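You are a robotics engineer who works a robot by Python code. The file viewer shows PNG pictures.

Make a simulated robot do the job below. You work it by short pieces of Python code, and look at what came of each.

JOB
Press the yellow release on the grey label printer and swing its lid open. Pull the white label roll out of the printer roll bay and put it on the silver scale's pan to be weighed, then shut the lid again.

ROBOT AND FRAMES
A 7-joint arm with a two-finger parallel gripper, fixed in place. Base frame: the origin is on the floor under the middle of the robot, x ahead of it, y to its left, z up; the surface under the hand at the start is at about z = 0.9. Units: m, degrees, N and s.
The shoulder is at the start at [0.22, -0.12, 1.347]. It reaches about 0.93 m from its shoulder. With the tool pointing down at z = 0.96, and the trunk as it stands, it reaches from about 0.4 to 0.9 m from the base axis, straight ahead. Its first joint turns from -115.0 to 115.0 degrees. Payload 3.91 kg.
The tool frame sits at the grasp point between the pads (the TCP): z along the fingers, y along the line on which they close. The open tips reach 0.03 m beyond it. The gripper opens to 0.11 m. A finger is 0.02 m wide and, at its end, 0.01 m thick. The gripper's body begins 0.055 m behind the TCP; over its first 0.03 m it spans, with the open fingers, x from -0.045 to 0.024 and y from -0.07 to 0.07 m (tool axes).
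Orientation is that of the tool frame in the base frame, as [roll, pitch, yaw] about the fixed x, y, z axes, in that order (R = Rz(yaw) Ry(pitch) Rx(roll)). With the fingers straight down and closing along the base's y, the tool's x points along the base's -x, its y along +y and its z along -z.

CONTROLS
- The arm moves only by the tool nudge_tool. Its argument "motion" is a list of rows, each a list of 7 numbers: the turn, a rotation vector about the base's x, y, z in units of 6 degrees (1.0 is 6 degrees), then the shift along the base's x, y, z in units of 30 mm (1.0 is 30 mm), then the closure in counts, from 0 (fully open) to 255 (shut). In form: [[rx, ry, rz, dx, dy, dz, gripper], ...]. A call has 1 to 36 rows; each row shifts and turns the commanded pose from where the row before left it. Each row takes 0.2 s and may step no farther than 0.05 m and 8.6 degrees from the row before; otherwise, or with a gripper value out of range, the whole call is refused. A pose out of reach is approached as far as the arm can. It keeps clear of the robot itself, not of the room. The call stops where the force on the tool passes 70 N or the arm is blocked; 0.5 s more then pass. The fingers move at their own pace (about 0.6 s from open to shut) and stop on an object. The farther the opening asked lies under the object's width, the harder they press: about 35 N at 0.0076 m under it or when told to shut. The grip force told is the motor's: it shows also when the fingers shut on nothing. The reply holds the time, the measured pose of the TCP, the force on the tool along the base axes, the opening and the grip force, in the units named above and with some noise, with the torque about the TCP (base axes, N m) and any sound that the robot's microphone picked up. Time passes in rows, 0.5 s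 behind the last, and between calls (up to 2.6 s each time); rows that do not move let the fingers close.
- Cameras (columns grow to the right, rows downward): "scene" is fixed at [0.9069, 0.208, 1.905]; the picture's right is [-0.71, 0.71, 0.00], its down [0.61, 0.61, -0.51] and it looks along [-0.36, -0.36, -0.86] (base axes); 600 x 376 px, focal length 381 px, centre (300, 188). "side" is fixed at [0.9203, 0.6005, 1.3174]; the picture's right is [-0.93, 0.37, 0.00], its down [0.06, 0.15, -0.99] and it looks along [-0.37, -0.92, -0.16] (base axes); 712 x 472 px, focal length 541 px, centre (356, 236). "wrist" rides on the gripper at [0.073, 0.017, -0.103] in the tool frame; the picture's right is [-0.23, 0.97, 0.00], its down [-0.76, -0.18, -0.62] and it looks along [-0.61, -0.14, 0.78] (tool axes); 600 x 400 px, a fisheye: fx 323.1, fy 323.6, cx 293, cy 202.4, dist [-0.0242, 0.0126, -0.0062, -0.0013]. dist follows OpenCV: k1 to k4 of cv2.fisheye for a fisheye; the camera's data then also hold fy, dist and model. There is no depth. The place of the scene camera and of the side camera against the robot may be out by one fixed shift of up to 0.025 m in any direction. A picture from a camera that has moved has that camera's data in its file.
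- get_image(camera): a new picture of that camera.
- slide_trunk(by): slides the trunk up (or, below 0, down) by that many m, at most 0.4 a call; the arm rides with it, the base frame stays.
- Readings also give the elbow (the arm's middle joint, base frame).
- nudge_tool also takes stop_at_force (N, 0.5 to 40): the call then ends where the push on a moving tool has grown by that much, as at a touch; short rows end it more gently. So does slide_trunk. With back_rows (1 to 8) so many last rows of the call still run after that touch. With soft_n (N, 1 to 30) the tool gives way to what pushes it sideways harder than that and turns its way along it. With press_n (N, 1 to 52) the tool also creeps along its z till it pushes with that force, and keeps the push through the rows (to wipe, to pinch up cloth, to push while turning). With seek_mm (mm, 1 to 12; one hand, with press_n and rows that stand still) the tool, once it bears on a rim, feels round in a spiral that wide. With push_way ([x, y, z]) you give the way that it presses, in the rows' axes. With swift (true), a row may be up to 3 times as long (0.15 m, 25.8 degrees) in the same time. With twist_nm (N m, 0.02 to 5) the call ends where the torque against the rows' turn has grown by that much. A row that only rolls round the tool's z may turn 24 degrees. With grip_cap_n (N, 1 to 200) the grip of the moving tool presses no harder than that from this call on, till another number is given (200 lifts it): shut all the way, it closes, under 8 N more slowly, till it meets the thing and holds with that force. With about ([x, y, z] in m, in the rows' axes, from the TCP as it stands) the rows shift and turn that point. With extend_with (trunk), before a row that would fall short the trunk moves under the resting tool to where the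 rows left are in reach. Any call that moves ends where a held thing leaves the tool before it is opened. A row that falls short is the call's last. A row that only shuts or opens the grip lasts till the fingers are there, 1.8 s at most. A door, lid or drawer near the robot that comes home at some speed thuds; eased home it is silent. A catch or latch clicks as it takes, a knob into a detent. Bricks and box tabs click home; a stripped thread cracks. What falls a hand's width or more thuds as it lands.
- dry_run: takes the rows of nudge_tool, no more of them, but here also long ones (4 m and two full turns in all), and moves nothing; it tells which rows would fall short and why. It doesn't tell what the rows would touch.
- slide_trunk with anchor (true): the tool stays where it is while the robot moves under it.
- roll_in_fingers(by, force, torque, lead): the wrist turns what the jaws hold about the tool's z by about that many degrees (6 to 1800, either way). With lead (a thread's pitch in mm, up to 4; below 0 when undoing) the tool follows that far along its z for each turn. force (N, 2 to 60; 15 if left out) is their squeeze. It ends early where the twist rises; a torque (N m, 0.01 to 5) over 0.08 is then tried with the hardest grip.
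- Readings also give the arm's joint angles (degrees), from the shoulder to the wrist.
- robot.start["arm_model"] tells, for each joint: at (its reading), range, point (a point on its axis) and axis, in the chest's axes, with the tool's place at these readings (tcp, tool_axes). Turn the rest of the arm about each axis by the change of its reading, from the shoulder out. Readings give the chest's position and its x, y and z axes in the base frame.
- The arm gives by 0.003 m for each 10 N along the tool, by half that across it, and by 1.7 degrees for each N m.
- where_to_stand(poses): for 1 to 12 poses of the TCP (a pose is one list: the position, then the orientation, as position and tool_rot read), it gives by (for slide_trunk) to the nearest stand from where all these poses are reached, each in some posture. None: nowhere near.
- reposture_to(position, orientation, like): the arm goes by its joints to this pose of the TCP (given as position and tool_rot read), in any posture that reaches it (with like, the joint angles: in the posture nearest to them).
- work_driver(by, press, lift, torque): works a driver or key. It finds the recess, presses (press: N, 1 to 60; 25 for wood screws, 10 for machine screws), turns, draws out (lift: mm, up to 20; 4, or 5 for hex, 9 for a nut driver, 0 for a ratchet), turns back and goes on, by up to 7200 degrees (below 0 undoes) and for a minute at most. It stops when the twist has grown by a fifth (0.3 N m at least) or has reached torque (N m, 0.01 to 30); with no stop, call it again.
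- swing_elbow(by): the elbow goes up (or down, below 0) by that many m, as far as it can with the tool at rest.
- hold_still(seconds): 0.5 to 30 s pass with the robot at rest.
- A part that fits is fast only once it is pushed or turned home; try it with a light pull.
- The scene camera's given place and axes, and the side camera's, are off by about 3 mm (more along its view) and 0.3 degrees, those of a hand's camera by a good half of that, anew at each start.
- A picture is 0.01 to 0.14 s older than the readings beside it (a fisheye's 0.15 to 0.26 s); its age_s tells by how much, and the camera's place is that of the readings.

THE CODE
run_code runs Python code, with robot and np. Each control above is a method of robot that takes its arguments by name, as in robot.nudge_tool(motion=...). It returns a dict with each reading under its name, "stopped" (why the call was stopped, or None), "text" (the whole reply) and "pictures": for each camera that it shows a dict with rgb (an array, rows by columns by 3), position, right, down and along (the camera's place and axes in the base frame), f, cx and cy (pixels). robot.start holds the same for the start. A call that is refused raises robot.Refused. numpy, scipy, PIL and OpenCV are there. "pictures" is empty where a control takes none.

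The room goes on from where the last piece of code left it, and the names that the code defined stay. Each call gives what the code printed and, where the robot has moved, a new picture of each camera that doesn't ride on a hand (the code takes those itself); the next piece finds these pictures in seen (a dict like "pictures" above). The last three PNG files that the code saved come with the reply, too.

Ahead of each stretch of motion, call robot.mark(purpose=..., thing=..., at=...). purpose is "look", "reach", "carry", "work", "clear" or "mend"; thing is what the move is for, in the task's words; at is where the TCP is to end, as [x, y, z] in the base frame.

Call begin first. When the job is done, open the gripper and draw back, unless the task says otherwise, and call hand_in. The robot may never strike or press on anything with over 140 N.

Request:
begin()

```text
The code runs in /workdir/runs/start0.
time_s: 0.0
position: [0.5744, -0.343, 1.3753]
tool_rot: [-180.0, -0.1, -180.0]
ft_force: [0.0, 0.2, -0.1]
moment: [-0.02, 0.01, 0.01]
width: 0.1102
finger_force: 0.1
joint angles: [40.7, 10.1, 9.5, 109.7, -1.9, 60.3, -30.3]
elbow: [0.302, -0.1854, 1.7176]
trunk travel left (down, up): [-0.922, 0.068]
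chest position: [0.2213, -0.0008, 1.3462]
chest axes: [[1.0, 0.0, -0.0008], [0.0, 1.0, 0.0008], [0.0008, -0.0008, 1.0]]
at 0 s; pictures: scene, side
```

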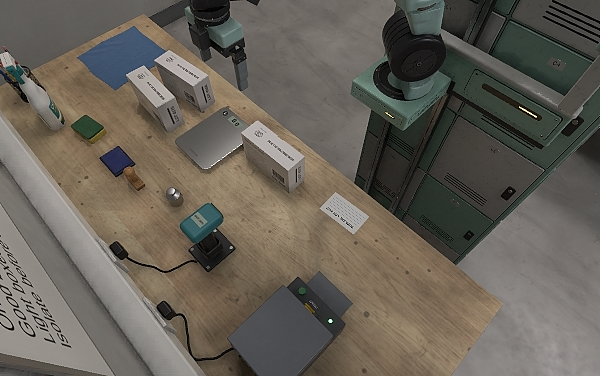

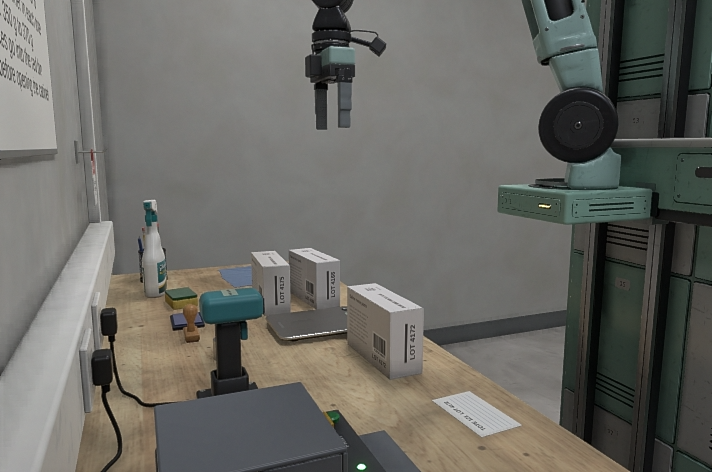

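```python
from PIL import Image
import cv2, json
print(robot.start.keys())
print(robot.start["arm_model"])
P=robot.start["pictures"]
for k,v in P.items():
    print(k,{a:b for a,b in v.items() if a!='rgb'})
def crop(rgb,box,s,name):
    im=Image.fromarray(np.asarray(rgb).astype(np.uint8)).crop(box)
    im=im.resize((im.width*s,im.height*s),Image.BICUBIC); im.save(name)
crop(P['scene']['rgb'],(210,250,380,376),6,'a.png')
crop(P['side']['rgb'],(140,360,440,472),4,'b.png')
w=robot.get_image(camera='wrist')
print(w['text'])
W=w['pictures']['wrist']
print({a:b for a,b in W.items() if a!='rgb'})
crop(W['rgb'],(0,0,600,400),2,'c.png')
```

```text
dict_keys(['stopped', 'text', 'time_s', 'position', 'tool_rot', 'ft_force', 'moment', 'width', 'finger_force', 'joint angles', 'elbow', 'trunk travel left (down, up)', 'chest position', 'chest axes', 'pictures', 'arm_model'])
{'at': [40.66, 10.06, 9.53, 109.75, -1.92, 60.34, -30.32], 'range': [[-112.0, 112.0], [-18.0, 155.0], [-147.0, 147.0], [2.0, 147.0], [-164.0, 164.0], [-115.0, 115.0], [-172.0, 172.0]], 'point': [[-0.001, -0.119, -0.0995], [-0.001, -0.119, 0.0005], [0.014, -0.1319, 0.1132], [0.0813, -0.1814, 0.3698], [0.1782, -0.2395, 0.3493], [0.3509, -0.3405, 0.2357], [0.3509, -0.3406, 0.1657]], 'axis': [[0.0008, -0.0008, -1.0], [0.6516, 0.7586, -0.0001], [0.1317, -0.113, 0.9848], [0.5189, 0.8544, 0.0287], [0.7505, -0.4392, -0.4939], [0.5048, 0.8632, -0.0005], [0.0006, -0.001, -1.0]], 'slides': [False, False, False, False, False, False, False], 'tcp': [0.351, -0.3407, 0.0307], 'tool_axes': [[-1.0, 0.0001, -0.0006], [0.0001, 1.0, -0.001], [0.0006, -0.001, -1.0]]}
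scene {'position': array([0.9069, 0.208 , 1.905 ]), 'right': array([-0.708 ,  0.7062,  0.    ]), 'down': array([ 0.6055,  0.607 , -0.5146]), 'along': array([-0.3635, -0.3644, -0.8574]), 'f': 381.0, 'cx': 300.0, 'cy': 188.0, 'age_s': 0.095}
wrist {'position': array([ 0.5018, -0.326 ,  1.4786]), 'right': array([ 2.260e-01,  9.741e-01, -2.000e-04]), 'down': array([ 0.7631, -0.1769,  0.6216]), 'along': array([ 0.6055, -0.1407, -0.7834]), 'f': 323.1, 'cx': 293.0, 'cy': 202.4, 'fy': 323.6, 'dist': array([-0.0242,  0.0126, -0.0062, -0.0013]), 'model': 'fisheye', 'age_s': 0.224}
side {'position': array([0.9203, 0.6005, 1.3174]), 'right': array([-0.9279,  0.3728,  0.    ]), 'down': array([ 0.0608,  0.1513, -0.9866]), 'along': array([-0.3679, -0.9155, -0.163 ]), 'f': 540.6, 'cx': 356.0, 'cy': 236.0, 'age_s': 0.104}
taken
{'position': array([ 0.5018, -0.326 ,  1.4786]), 'right': array([ 2.260e-01,  9.741e-01, -2.000e-04]), 'down': array([ 0.7631, -0.1769,  0.6216]), 'along': array([ 0.6055, -0.1407, -0.7834]), 'f': 323.1, 'cx': 293.0, 'cy': 202.4, 'fy': 323.6, 'dist': array([-0.0242,  0.0126, -0.0062, -0.0013]), 'model': 'fisheye', 'age_s': 0.224}
at 0 s; pictures: a.png, b.png, c.png
```

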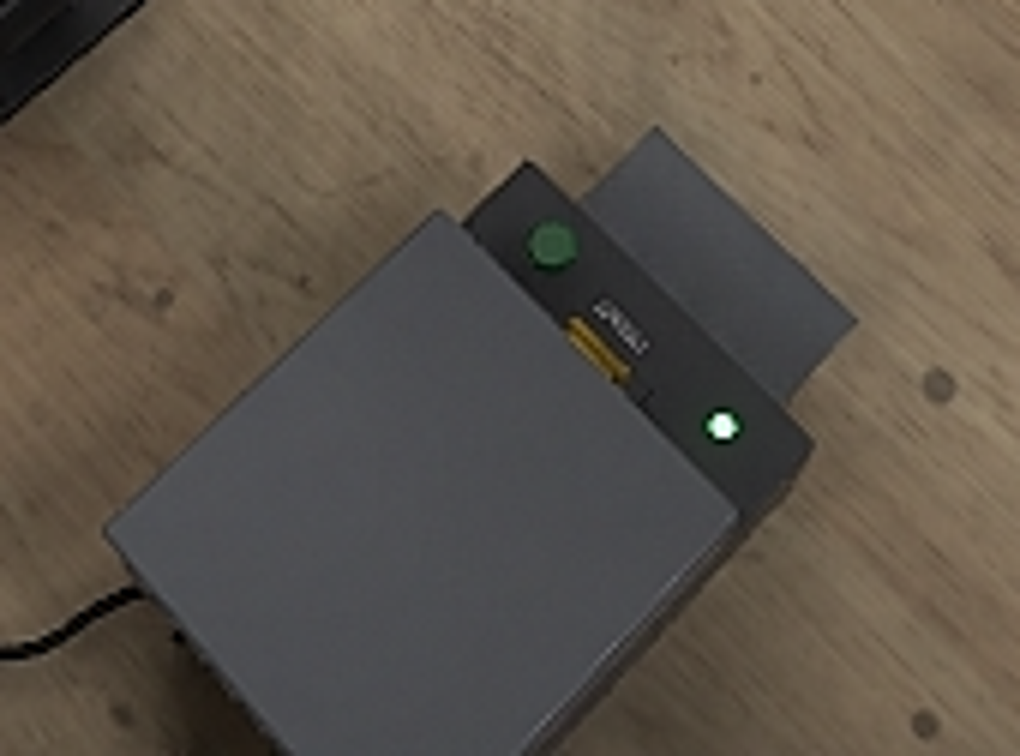

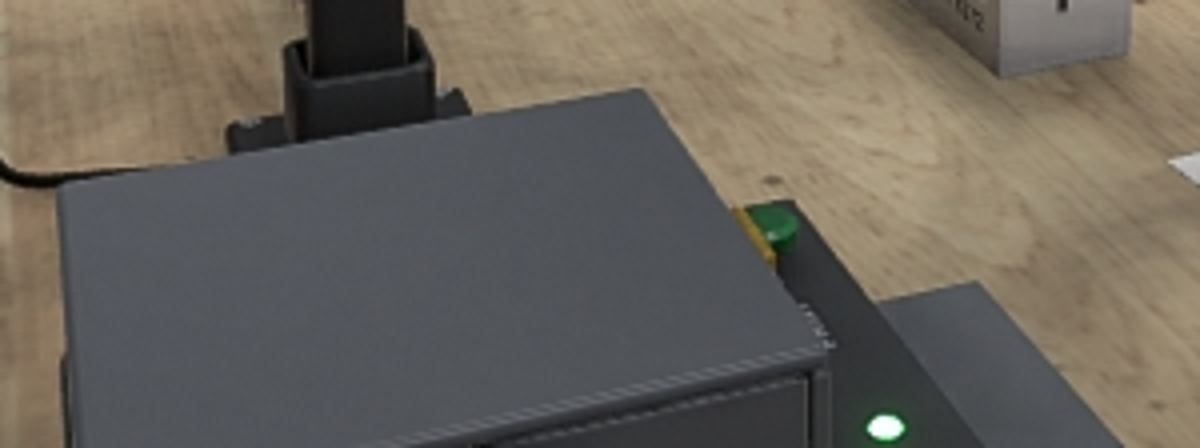

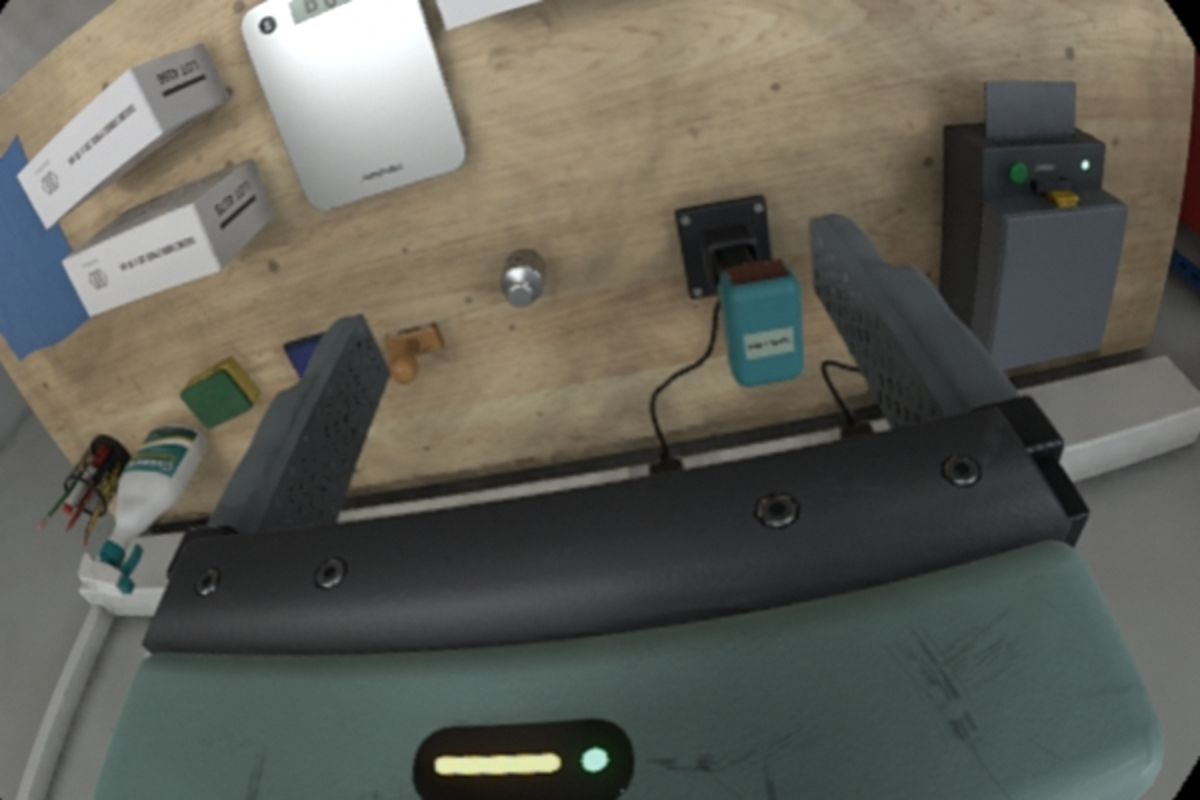

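```python
from scipy.spatial.transform import Rotation as Rot
from scipy.optimize import least_squares
np.set_printoptions(precision=4,suppress=True)
def ray(c,u,v):
    if c.get('model')=='fisheye':
        K=np.array([[c['f'],0,c['cx']],[0,c['fy'],c['cy']],[0,0,1.]])
        xd=(u-c['cx'])/c['f']; yd=(v-c['cy'])/c['fy']; td=np.hypot(xd,yd); k=c['dist']; t=td
        for i in range(30):
            t=td/(1+k[0]*t**2+k[1]*t**4+k[2]*t**6+k[3]*t**8)
        s=np.sin(t)/max(td,1e-9)
        d=xd*s*np.array(c['right'])+yd*s*np.array(c['down'])+np.cos(t)*np.array(c['along'])
    else:
        d=(u-c['cx'])/c['f']*np.array(c['right'])+(v-c['cy'])/c['f']*np.array(c['down'])+np.array(c['along'])
    return np.array(c['position']),d/np.linalg.norm(d)
def proj(c,p):
    q=np.array(p)-c['position']; x,y,z=q@c['right'],q@c['down'],q@c['along']
    if c.get('model')=='fisheye':
        r=np.hypot(x,y); t=np.arctan2(r,z); k=c['dist']; td=t*(1+k[0]*t**2+k[1]*t**4+k[2]*t**6+k[3]*t**8)
        return np.array([c['cx']+c['f']*td*x/r,c['cy']+c['fy']*td*y/r])
    return np.array([c['cx']+c['f']*x/z,c['cy']+c['f']*y/z])
def onz(c,u,v,z):
    o,d=ray(c,u,v); return o+d*(z-o[2])/d[2]
def tri(obs):
    A=np.zeros((3,3));b=np.zeros(3);rs=[]
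    for c,u,v in obs:
        o,d=ray(c,u,v);M=np.eye(3)-np.outer(d,d);A+=M;b+=M@o;rs.append((o,M))
    p=np.linalg.solve(A,b)
    return p,np.array([np.linalg.norm(M@(p-o)) for o,M in rs])
S0,D0,W0=P['scene'],P['side'],W
sc=lambda x,y:(S0,210+x/6,250+y/6)
sd=lambda x,y:(D0,140+x/4,360+y/4)
wr=lambda x,y:(W0,x/2,y/2)
pts={'lidFR':[sc(440,208),sd(642,88),wr(1003,212)],
'lidFL':[sc(738,514),sd(827,350),wr(1126,206)],
'lidBR':[sc(103,529),sd(60,184)],
'led':[sc(722,426),sd(885,427),wr(1085,164)],
'green':[sc(552,245),sd(771,219),wr(1019,173)],
'deckFR':[sc(528,158),sd(793,200),wr(983,146)],
'trayFR':[sc(657,125),sd(979,282),wr(985,83)],
'yel':[sc(601,348),sd(755,232),wr(1064,199)]}
for k,o in pts.items():
    print(k,tri(o),tri(o[:2]))
crop(W0['rgb'],(450,20,600,200),6,'a.png')
crop(S0['rgb'],(110,40,330,220),5,'b.png')
crop(D0['rgb'],(230,230,450,390),5,'c.png')
```

```text
lidFR (array([ 0.7421, -0.0105,  1.0225]), array([0.0056, 0.0089, 0.0112])) (array([ 0.7496, -0.0052,  1.0325]), array([0.0007, 0.0007]))
lidFL (array([0.7437, 0.1488, 1.0239]), array([0.0052, 0.0062, 0.0084])) (array([0.7497, 0.1519, 1.0319]), array([0.0001, 0.0001]))
lidBR (array([ 0.9168, -0.0062,  1.0321]), array([0.0012, 0.0012])) (array([ 0.9168, -0.0062,  1.0321]), array([0.0012, 0.0012]))
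led (array([0.7161, 0.1203, 0.9808]), array([0.0052, 0.006 , 0.0089])) (array([0.7225, 0.1229, 0.9881]), array([0., 0.]))
green (array([0.7154, 0.0255, 0.9928]), array([0.0052, 0.0057, 0.008 ])) (array([0.7214, 0.0294, 1.0004]), array([0.0005, 0.0005]))
deckFR (array([ 0.6938, -0.0094,  0.9786]), array([0.0051, 0.0068, 0.0098])) (array([ 0.7007, -0.006 ,  0.9858]), array([0.0003, 0.0003]))
trayFR (array([0.6389, 0.0119, 0.9504]), array([0.0045, 0.0053, 0.0069])) (array([0.6452, 0.016 , 0.9575]), array([0.0004, 0.0004]))
yel (array([0.7354, 0.0697, 1.0137]), array([0.005 , 0.0063, 0.0075])) (array([0.7411, 0.0743, 1.0225]), array([0.0001, 0.0001]))
at 0 s; pictures: a.png, b.png, c.png
```

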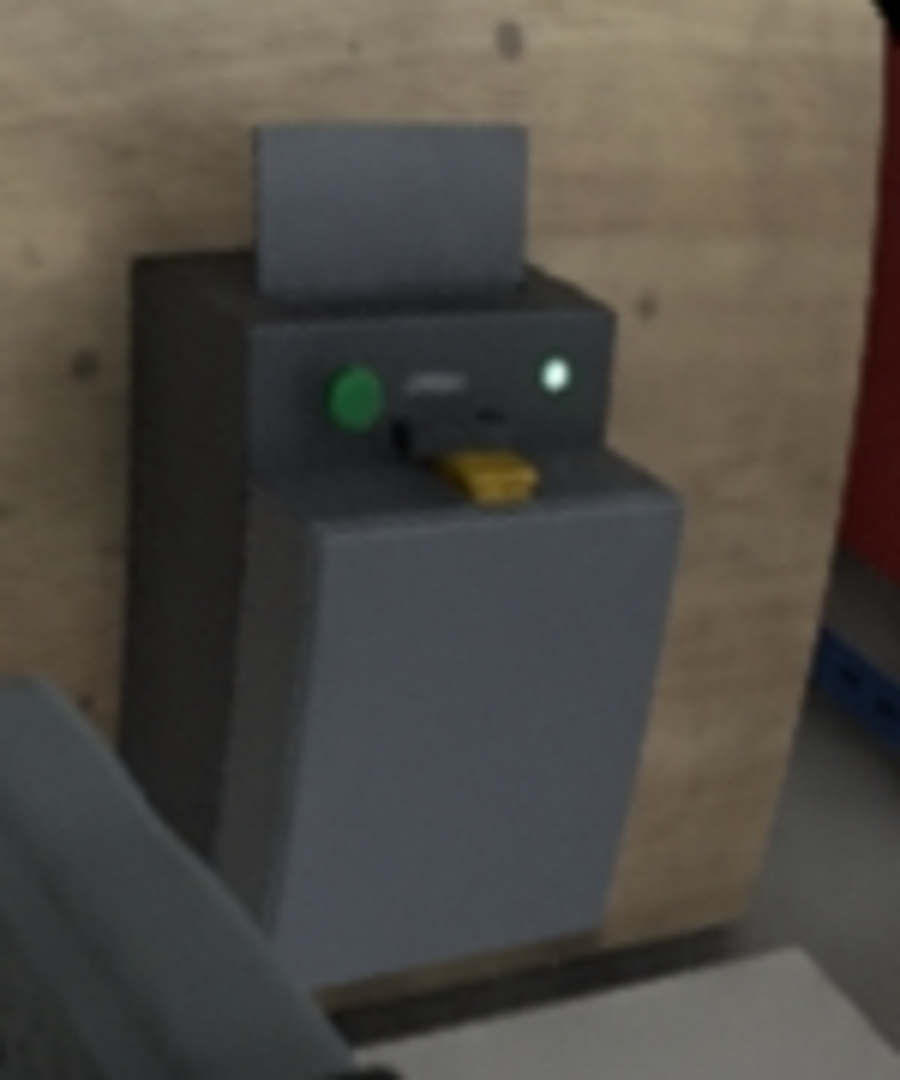

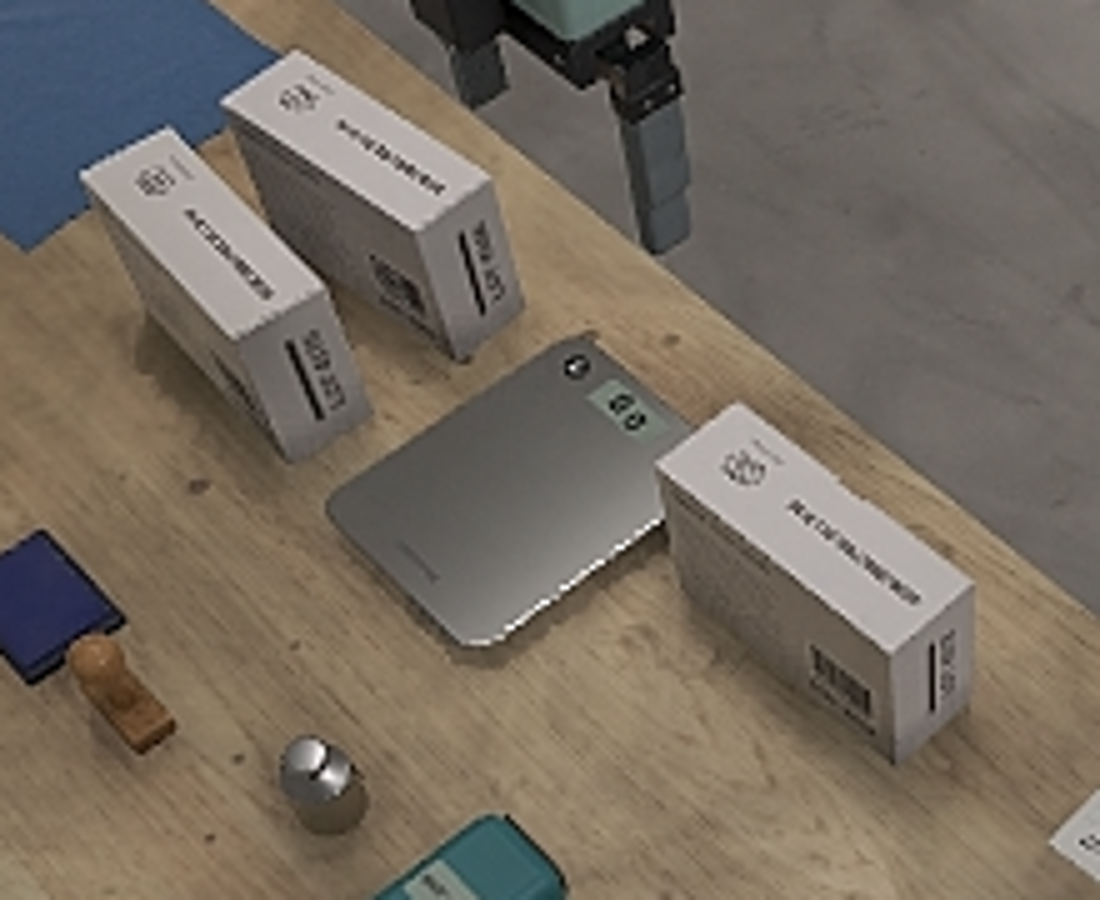

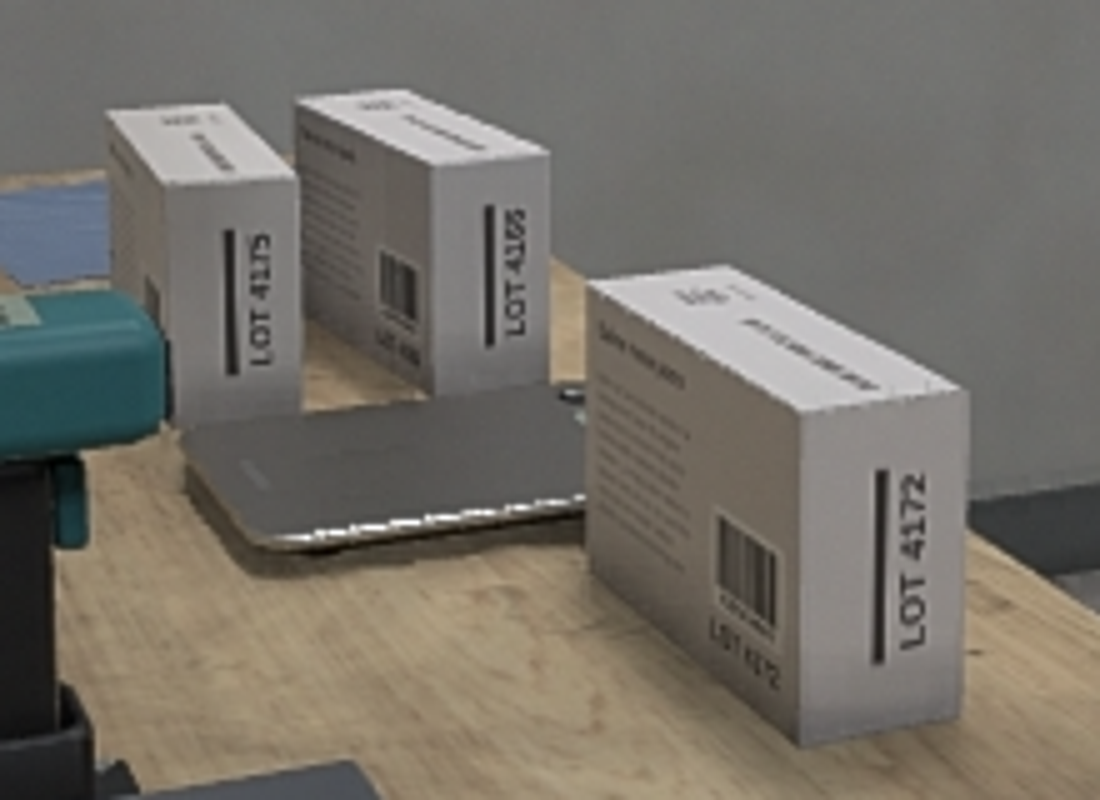

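```python
def mark_img(c,pts,box,s,name,lines=[]):
    im=Image.fromarray(np.asarray(c['rgb']).astype(np.uint8)).crop(box)
    im=np.array(im.resize((im.width*s,im.height*s),Image.BICUBIC))
    f=lambda p:tuple(int(round(x)) for x in (proj(c,p)-np.array(box[:2]))*s)
    for p in pts: cv2.circle(im,f(p),3,(255,0,0),-1)
    for a,b in lines: cv2.line(im,f(a),f(b),(0,255,255),1)
    Image.fromarray(im).save(name)
p0=np.array(robot.start['position'])
tips=[p0+[sx*0.01,sy*w_,-0.03] for sx in(-1,1) for sy in(-1,1) for w_ in(0.055,0.065)]
mark_img(S0,tips,(170,0,280,110),8,'a.png')
mark_img(D0,tips,(290,0,400,140),7,'b.png')
mark_img(W0,tips,(100,50,550,300),3,'c.png')
```

```text
at 0 s; pictures: a.png, b.png, c.png
```

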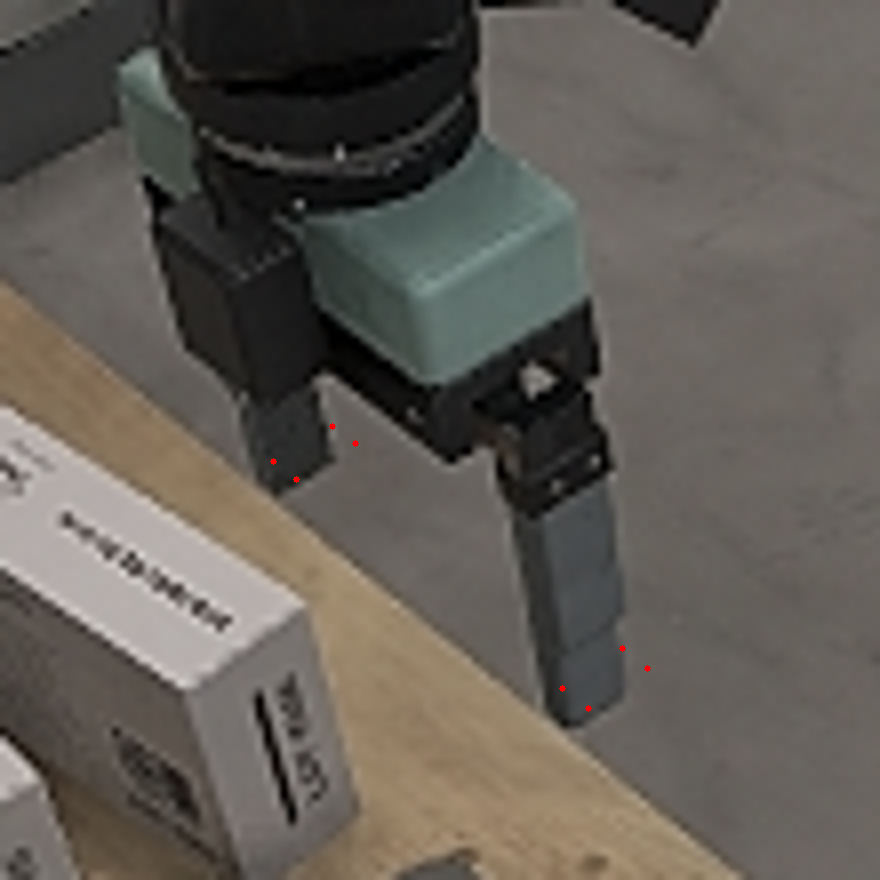

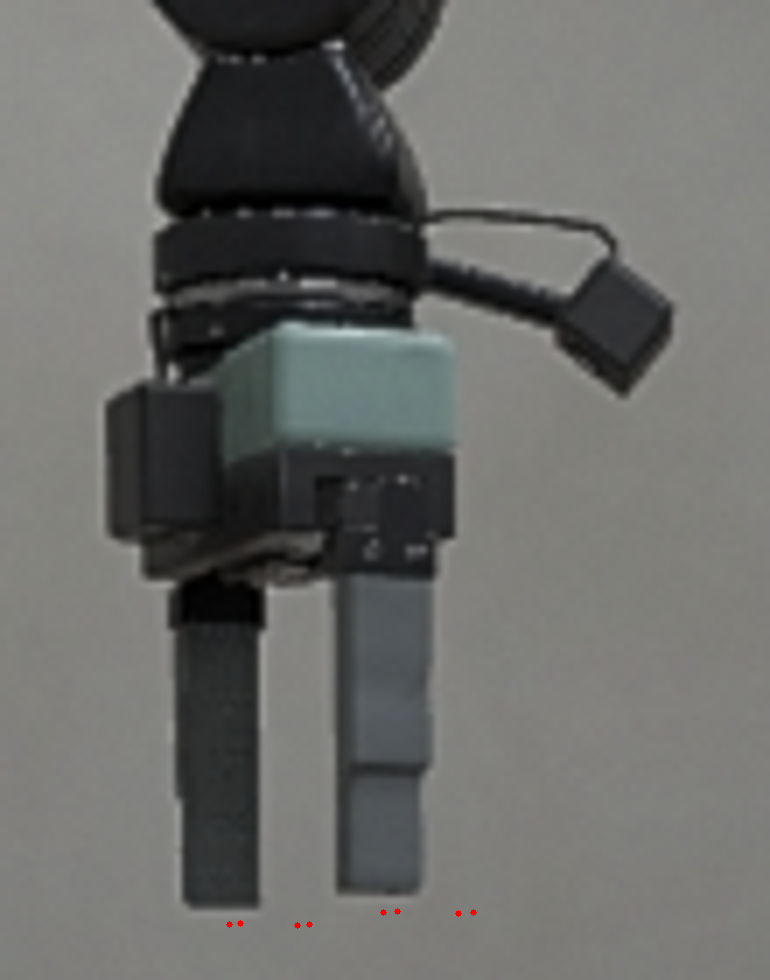

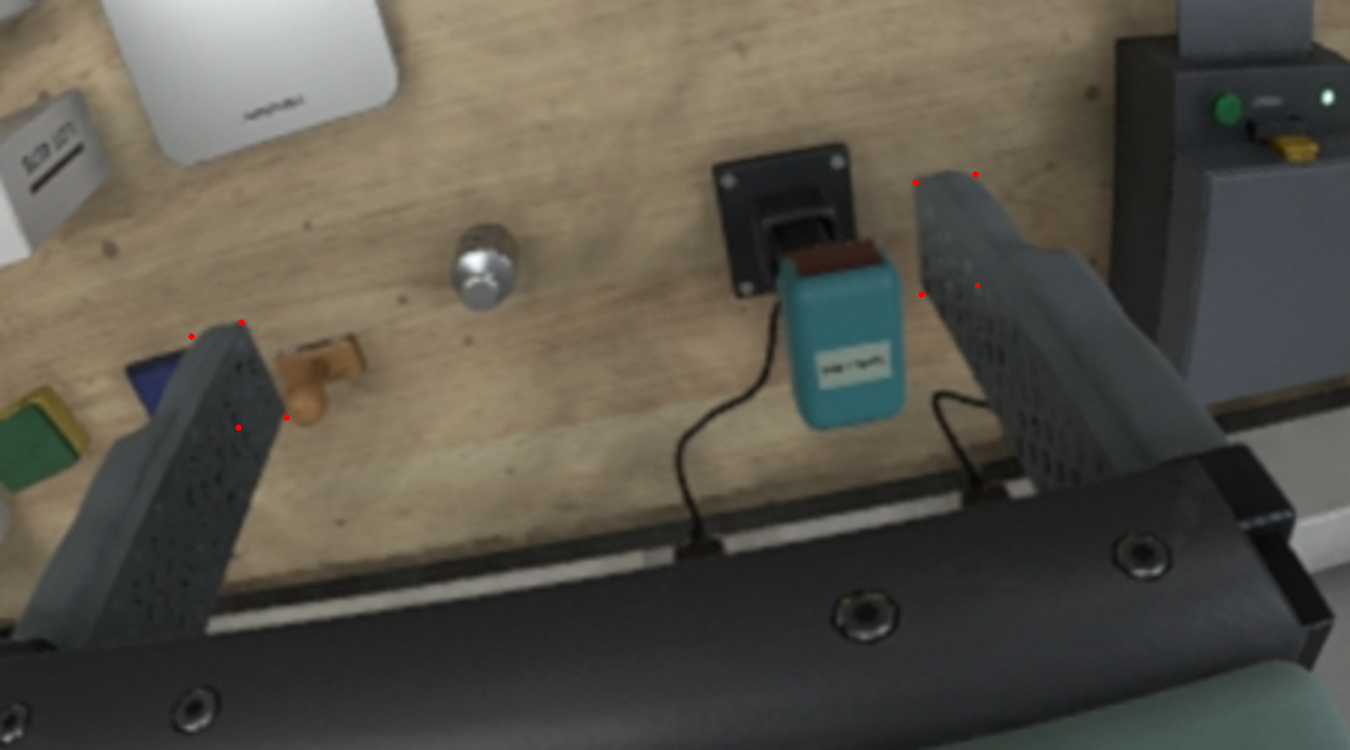

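```python
known=[('S',p0+[.0095,.064,-.03],170+572/8,728/8),('S',p0+[-.0095,.064,-.03],170+628/8,692/8),('S',p0+[.0095,-.055,-.03],170+279/8,497/8),('S',p0+[-.0095,-.055,-.03],170+335/8,462/8),
('D',p0+[.0095,.064,-.03],290+350/7,892/7),('D',p0+[-.0095,.064,-.03],290+420/7,891/7),('D',p0+[.0095,-.055,-.03],290+192/7,906/7),('D',p0+[-.0095,-.055,-.03],290+260/7,906/7)]
s1=lambda x,y:('S',210+x/6,250+y/6); d1=lambda x,y:('D',140+x/4,360+y/4); w1=lambda x,y:('W0',450+x/6,20+y/6)
s2=lambda x,y:('S',110+x/5,40+y/5); d2=lambda x,y:('D',230+x/5,230+y/5); w2=lambda x,y:('W0',x/2,y/2)
feat={'lidFR':[s1(440,208),d1(642,88),w1(320,535)],
'lidFL':[s1(738,514),d1(827,350),w1(682,497)],
'lidBR':[s1(103,529),d1(60,184)],
'led':[s1(722,426),d1(885,427),w1(555,374)],
'green':[s1(552,245),d1(771,219),w1(360,400)],
'deckFR':[s1(528,158),d1(793,200),w1(250,322)],
'deckFL':[s1(815,443),w1(613,308)],
'trayFR':[s1(657,125),d1(979,282),w1(256,127)],
'trayFL':[s1(859,320),w1(527,127)],
'box75a':[s2(237,340),d2(165,184),w2(222,268)],
'box75b':[s2(326,285),d2(297,177),w2(192,205)],
'box75c':[s2(80,173),d2(106,110),w2(90,316)],
'box75d':[s2(167,127),d2(226,103),w2(63,262)],
'box66a':[s2(421,232),d2(432,166),w2(163,133)],
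'box66b':[s2(491,178),d2(549,152),w2(131,69)],
'box66c':[s2(220,101),d2(296,97),w2(46,229)],
'box72a':[s2(892,654),d2(802,413)],
'box72b':[s2(974,583),d2(968,390)],
'box72c':[s2(655,463),d2(587,281)],
'box72d':[s2(737,402),d2(730,264)],
'box72base':[s2(897,764),d2(800,746)],
'scalebtn':[s2(577,366),d2(574,396),w2(267,25)],
'scalelogo':[s2(418,562),d2(252,472),w2(383,172)],
}
cams0={'S':S0,'D':D0,'W0':W0}
def adj(c,dp,dr):
    R=Rot.from_rotvec(dr).as_matrix(); o=dict(c); o['position']=np.array(c['position'])+dp
    for k in('right','down','along'): o[k]=R@np.array(c[k])
    return o
def bundle(cams0,feat,known):
    names=list(cams0); fn=list(feat)
    def un(x):
        sh=x[:3]; cs={}
        for n in names:
            i={'S':0,'D':1}.get(n,2); q=x[3+6*i:9+6*i]
            if i<2: cs[n]=adj(cams0[n],sh+q[:3],q[3:])
            else:
                c=cams0[n]; M=np.array([c['right'],c['down'],c['along']]).T
                cs[n]=adj(c,M@q[:3],M@q[3:])
        return cs,x[21:].reshape(-1,3)
    def res(x):
        cs,X=un(x); r=[x[:3]/0.02]
        for i in range(3):
            q=x[3+6*i:9+6*i]; k=1 if i<2 else .55
            r+= [q[:3]/(0.0025*k),q[3:]/(np.radians(.25)*k)]
        for n,p,u,v in known: r.append((proj(cs[n],p)-[u,v])/0.6)
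        for f,p in zip(fn,X):
            for n,u,v in feat[f]: r.append((proj(cs[n],p)-[u,v])/0.6)
        return np.concatenate(r)
    x0=np.concatenate([np.zeros(21)]+[tri([(cams0[n],u,v) for n,u,v in feat[f]])[0] for f in fn])
    s=least_squares(res,x0,loss='soft_l1'); cs,X=un(s.x)
    print('cost',s.cost,s.x[:21])
    return cs,dict(zip(fn,X))
cs,X=bundle(cams0,feat,known)
for k,v in X.items(): print(k,v)
for n,(x,y) in {'a':(320,505),'b':(470,660),'c':(585,325),'d':(660,520)}.items(): print(n,onz(cs['S'],*s2(x,y)[1:],X['scalelogo'][2]))
for uv in [(240,15),(315,215),(472,165),(420,0)]: print(onz(cs['W0'],uv[0]/2,uv[1]/2,X['scalelogo'][2]))
crop(D0['rgb'],(0,0,356,472),2,'a.png')
crop(S0['rgb'],(0,150,360,376),3,'b.png')
```

```text
cost 9.668484011374682 [-0.0153 -0.009  -0.0051  0.0004  0.0003  0.0001  0.003   0.0013  0.0066
 -0.0006 -0.0005 -0.0002 -0.0009  0.0002 -0.0006  0.0001  0.0004 -0.0003
 -0.001  -0.0013  0.0017]
lidFR [ 0.7348 -0.0117  1.0291]
lidFL [0.7343 0.1447 1.0285]
lidBR [ 0.9016 -0.0114  1.0295]
led [0.7075 0.1163 0.9854]
green [0.7064 0.023  0.9976]
deckFR [ 0.6859 -0.0118  0.9832]
deckFL [0.6861 0.1452 0.9823]
trayFR [0.6311 0.0096 0.9549]
trayFL [0.6315 0.1239 0.9553]
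box75a [ 0.6344 -0.6805  1.0257]
box75b [ 0.5702 -0.6802  1.025 ]
box75c [ 0.6261 -0.8709  1.0273]
box75d [ 0.5611 -0.8669  1.0275]
box66a [ 0.5014 -0.6769  1.0255]
box66b [ 0.4374 -0.6832  1.026 ]
box66c [ 0.5218 -0.865   1.0284]
box72a [ 0.5077 -0.2331  1.0262]
box72b [ 0.4409 -0.2351  1.0263]
box72c [ 0.5145 -0.4259  1.0277]
box72d [ 0.4495 -0.4267  1.0285]
box72base [ 0.5061 -0.2349  0.9016]
scalebtn [ 0.4526 -0.6043  0.9206]
scalelogo [ 0.6272 -0.5464  0.9213]
a [ 0.6453 -0.6269  0.9213]
b [ 0.6491 -0.4631  0.9213]
c [ 0.4248 -0.629   0.9213]
d [ 0.4964 -0.464   0.9213]
[ 0.4317 -0.6265  0.9213]
[ 0.6455 -0.6293  0.9213]
[ 0.6443 -0.464   0.9213]
[ 0.4853 -0.4636  0.9213]
at 0 s; pictures: a.png, b.png
```

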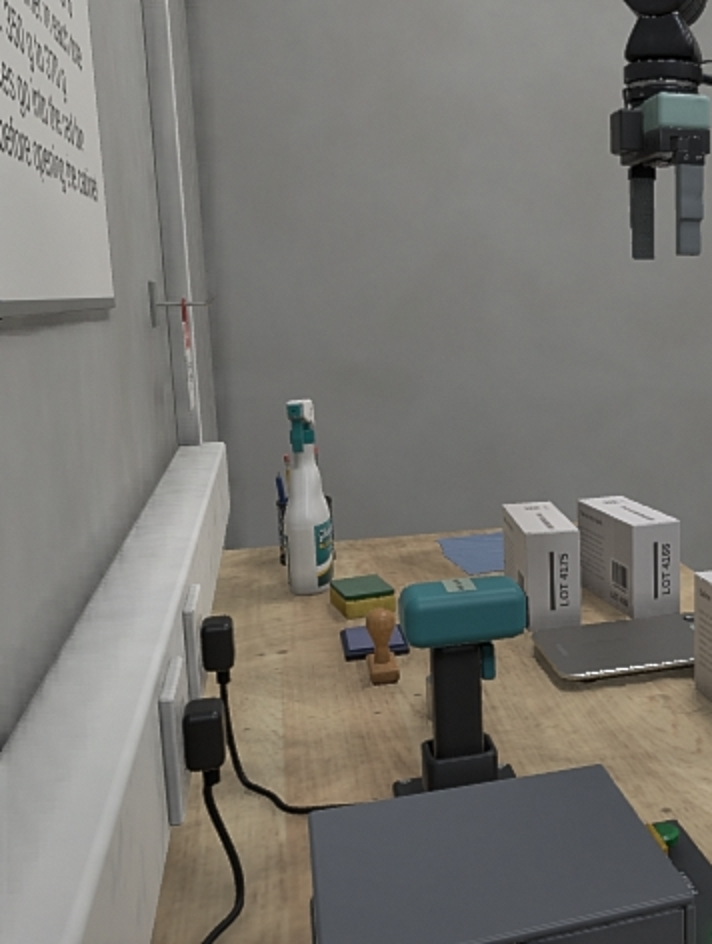

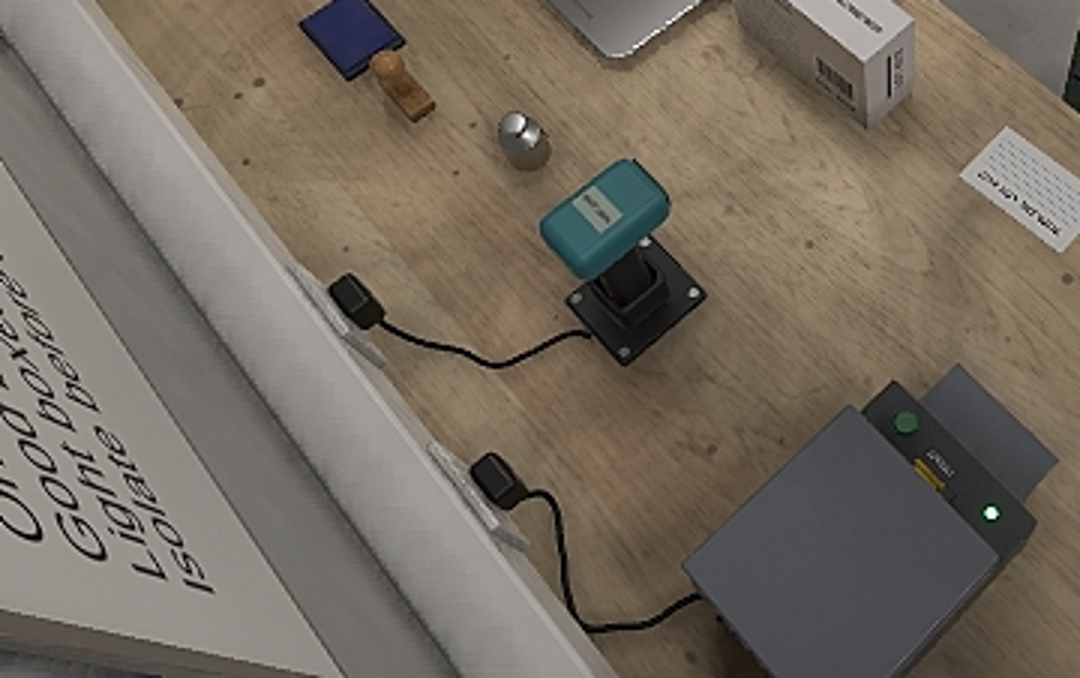

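```python
from scipy.spatial.transform import Slerp
from scipy.interpolate import CubicSpline, PchipInterpolator
CS,CD=cs['S'],cs['D']
def fix(name,c):
    o=dict({'scene':CS,'side':CD}[name]); o['rgb']=c['rgb']; return o
last=robot.start
def pose(r=None):
    r=r or last
    return np.array(r['position'],float),Rot.from_euler('xyz',r['tool_rot'],degrees=True)
R0=Rot.from_matrix(np.diag([-1.,1,-1]))
def ori(tilt=0,yaw=0,roll=0):
    # tilt>0: fingers point forward (+x); roll about tool z
    return Rot.from_euler('z',yaw,degrees=True)*Rot.from_euler('y',-tilt,degrees=True)*R0*Rot.from_euler('z',roll,degrees=True)
def rows_from(ps,Rs,gs,p,R):
    rows=[]
    for q,Q,g in zip(ps,Rs,gs):
        rv=np.degrees((Q*R.inv()).as_rotvec())/6
        rows.append([*map(float,rv),*map(float,(q-p)/0.03),float(np.clip(round(g),0,255))]); p,R=q,Q
    return rows
def path(wps,g0,v=0.035,wv=6.5,start=None,nmin=3):
    # wps: (pos,Rot,grip); smooth path, eased ends
    p,R=start or pose()
    Pp=np.array([p]+[np.array(w[0],float) for w in wps]); Rr=[R]+[w[1] for w in wps]; G=[g0]+[w[2] for w in wps]
    d=[max(np.linalg.norm(Pp[i+1]-Pp[i])/v,np.degrees((Rr[i+1]*Rr[i].inv()).magnitude())/wv,1e-3) for i in range(len(wps))]
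    s=np.concatenate([[0],np.cumsum(d)]); L=s[-1]
    f=PchipInterpolator(s,Pp); sl=Slerp(s,Rot.concatenate(Rr))
    n=max(nmin,int(np.ceil(L+2)))
    sp=np.minimum(1,np.minimum(np.arange(1,n+1),np.arange(n,0,-1))/3.); t=np.clip(np.cumsum(sp)/sp.sum()*L,0,L)
    return rows_from(f(t),[sl(x) for x in t],np.interp(t,s,G),p,R)
def go(rows,**k):
    global last
    last=robot.nudge_tool(motion=rows,**k); print(last['text']); return last
def wrist(name='w.png',box=(0,0,600,400),s=2):
    c=robot.get_image(camera='wrist')['pictures']['wrist']; crop(c['rgb'],box,s,name); return c
T=[0.65,0.067,1.105]
rows=path([(T,ori(35),0)],0)
print(len(rows),robot.dry_run(motion=rows)['text'])
```

```text
17 every row is in reach
at 0 s; pictures: scene, side
```

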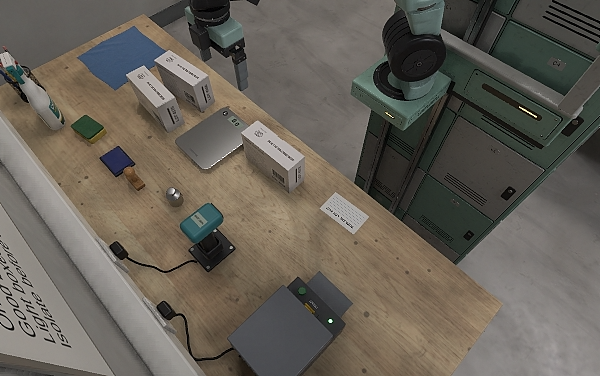

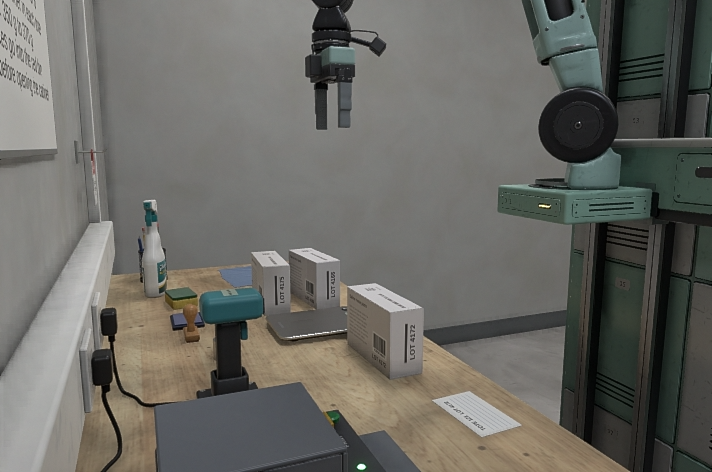

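```python
robot.mark(purpose='reach',thing='yellow release on the grey label printer',at=T)
go(rows)
W1=wrist('a.png')
u,v=proj(W1,[0.726,0.067,1.005]).astype(int); print(u,v)
crop(W1['rgb'],(u-90,max(v-70,0),u+90,max(v-70,0)+140),6,'b.png')
```

```text
time_s: 4.7
position: [0.6495, 0.0674, 1.107]
tool_rot: [179.9, 34.8, -179.8]
ft_force: [-0.2, 0.3, 0.1]
moment: [-0.01, -0.02, -0.02]
width: 0.1102
finger_force: 0.0
joint angles: [-52.3, 44.8, -24.4, 131.1, 10.8, -21.7, 27.5]
elbow: [0.4102, 0.1011, 1.5949]
joints allow a turn about the tool's z of: [260.0, -310.0]
trunk travel left (down, up): [-0.922, 0.068]
chest position: [0.2212, -0.0007, 1.3459]
chest axes: [[1.0, 0.0, -0.0009], [0.0, 1.0, 0.0001], [0.0009, -0.0001, 1.0]]
293 92
at 5 s; pictures: scene, side, a.png, b.png
```

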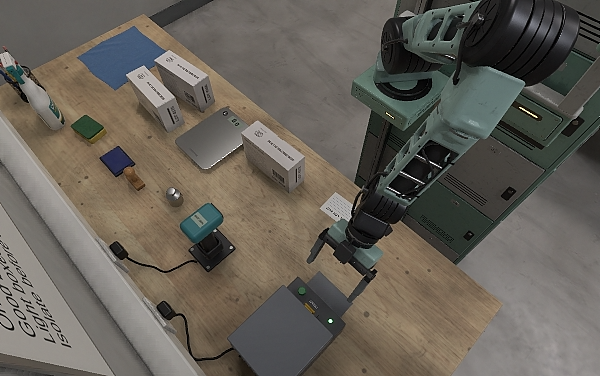

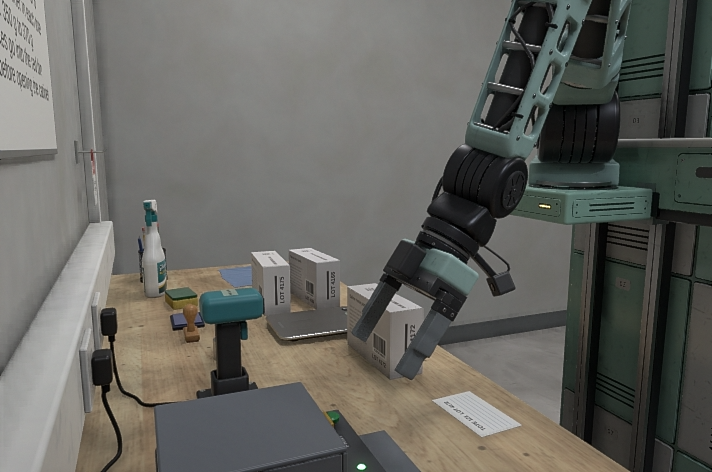

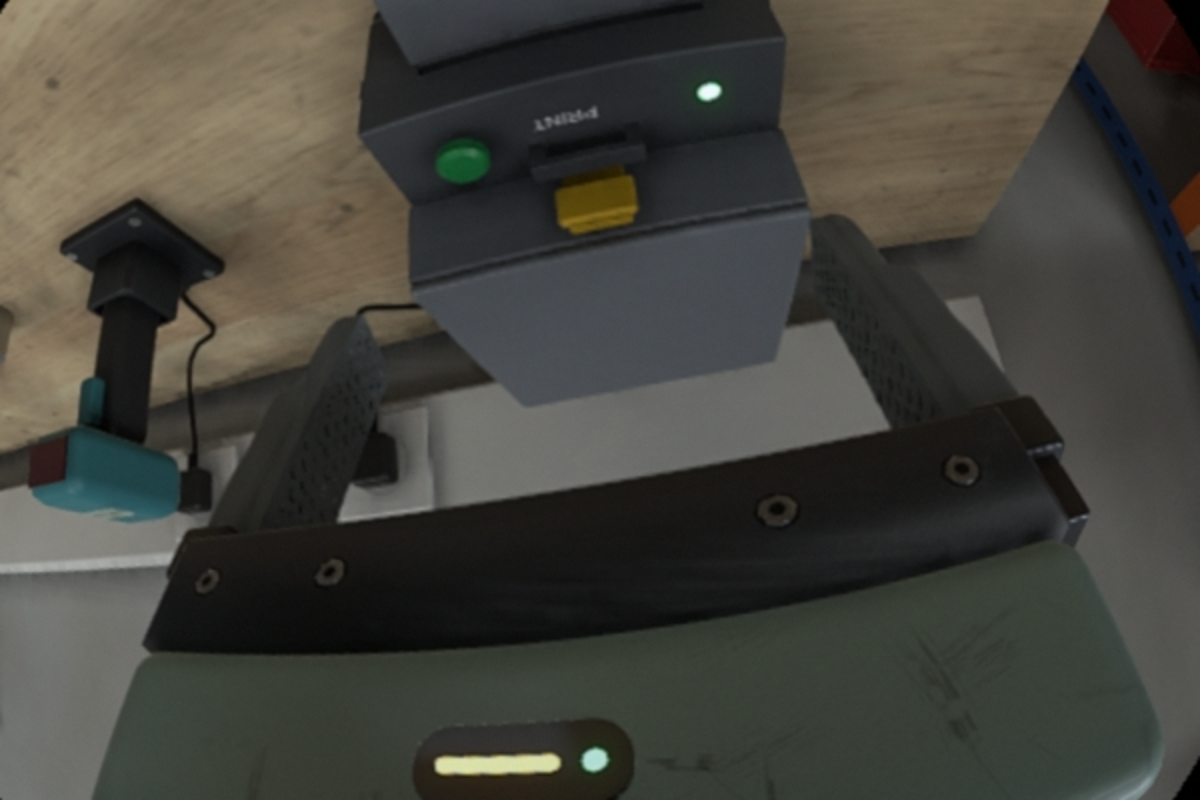

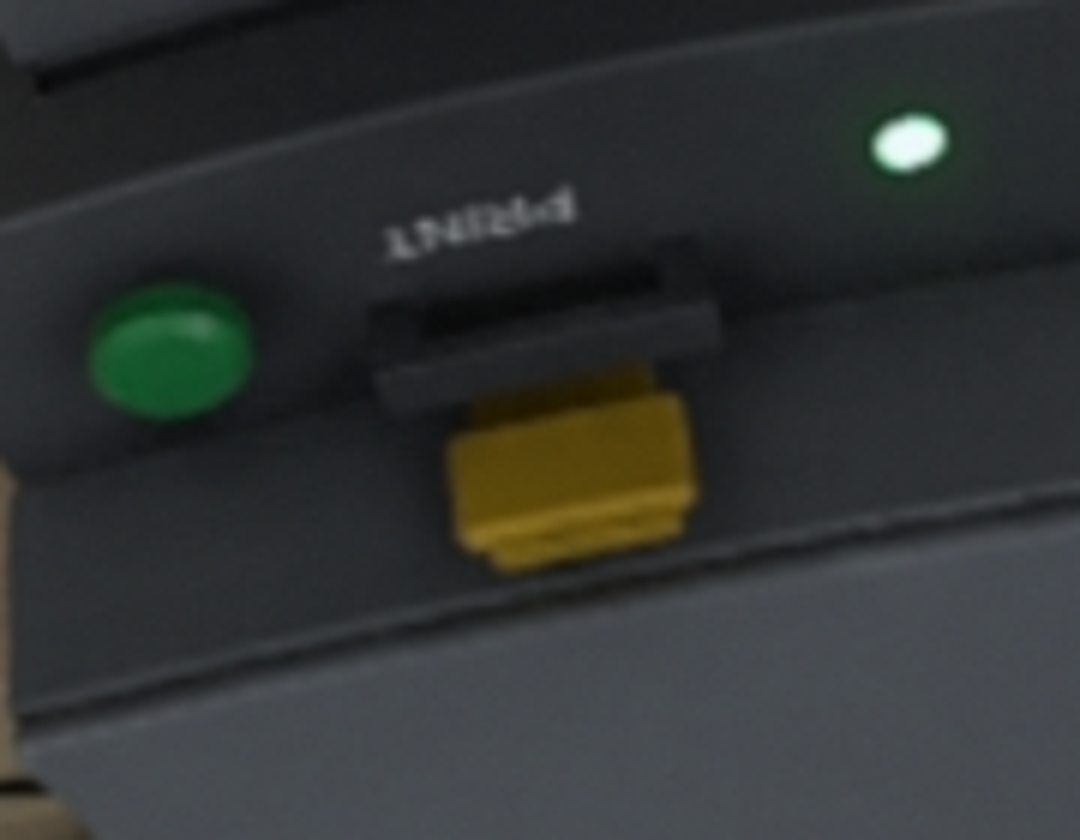

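```python
def avg(cam,n=6):
    L=[robot.get_image(camera=cam)['pictures'][cam] for i in range(n)]
    c=dict(L[-1]); c['rgb']=np.mean([np.asarray(l['rgb'],float) for l in L],0)
    if cam=='wrist':
        for k in('position','right','down','along'): c[k]=np.mean([l[k] for l in L],0)
        return c
    return fix(cam,c)
def bright(rgb,g=0.6,k=1.0): return np.clip(255*(np.clip(np.asarray(rgb,float)*k,0,255)/255)**g,0,255)
W1=avg('wrist'); S1=avg('scene'); D1=avg('side')
crop(bright(W1['rgb'],.7,1.8),(203,22,383,162),6,'a.png')
crop(bright(S1['rgb'],.7,1.5),(285,275,345,335),14,'b.png')
crop(bright(D1['rgb'],.7,1.5),(290,380,390,472),10,'c.png')
```

```text
at 5 s; pictures: a.png, b.png, c.png
```

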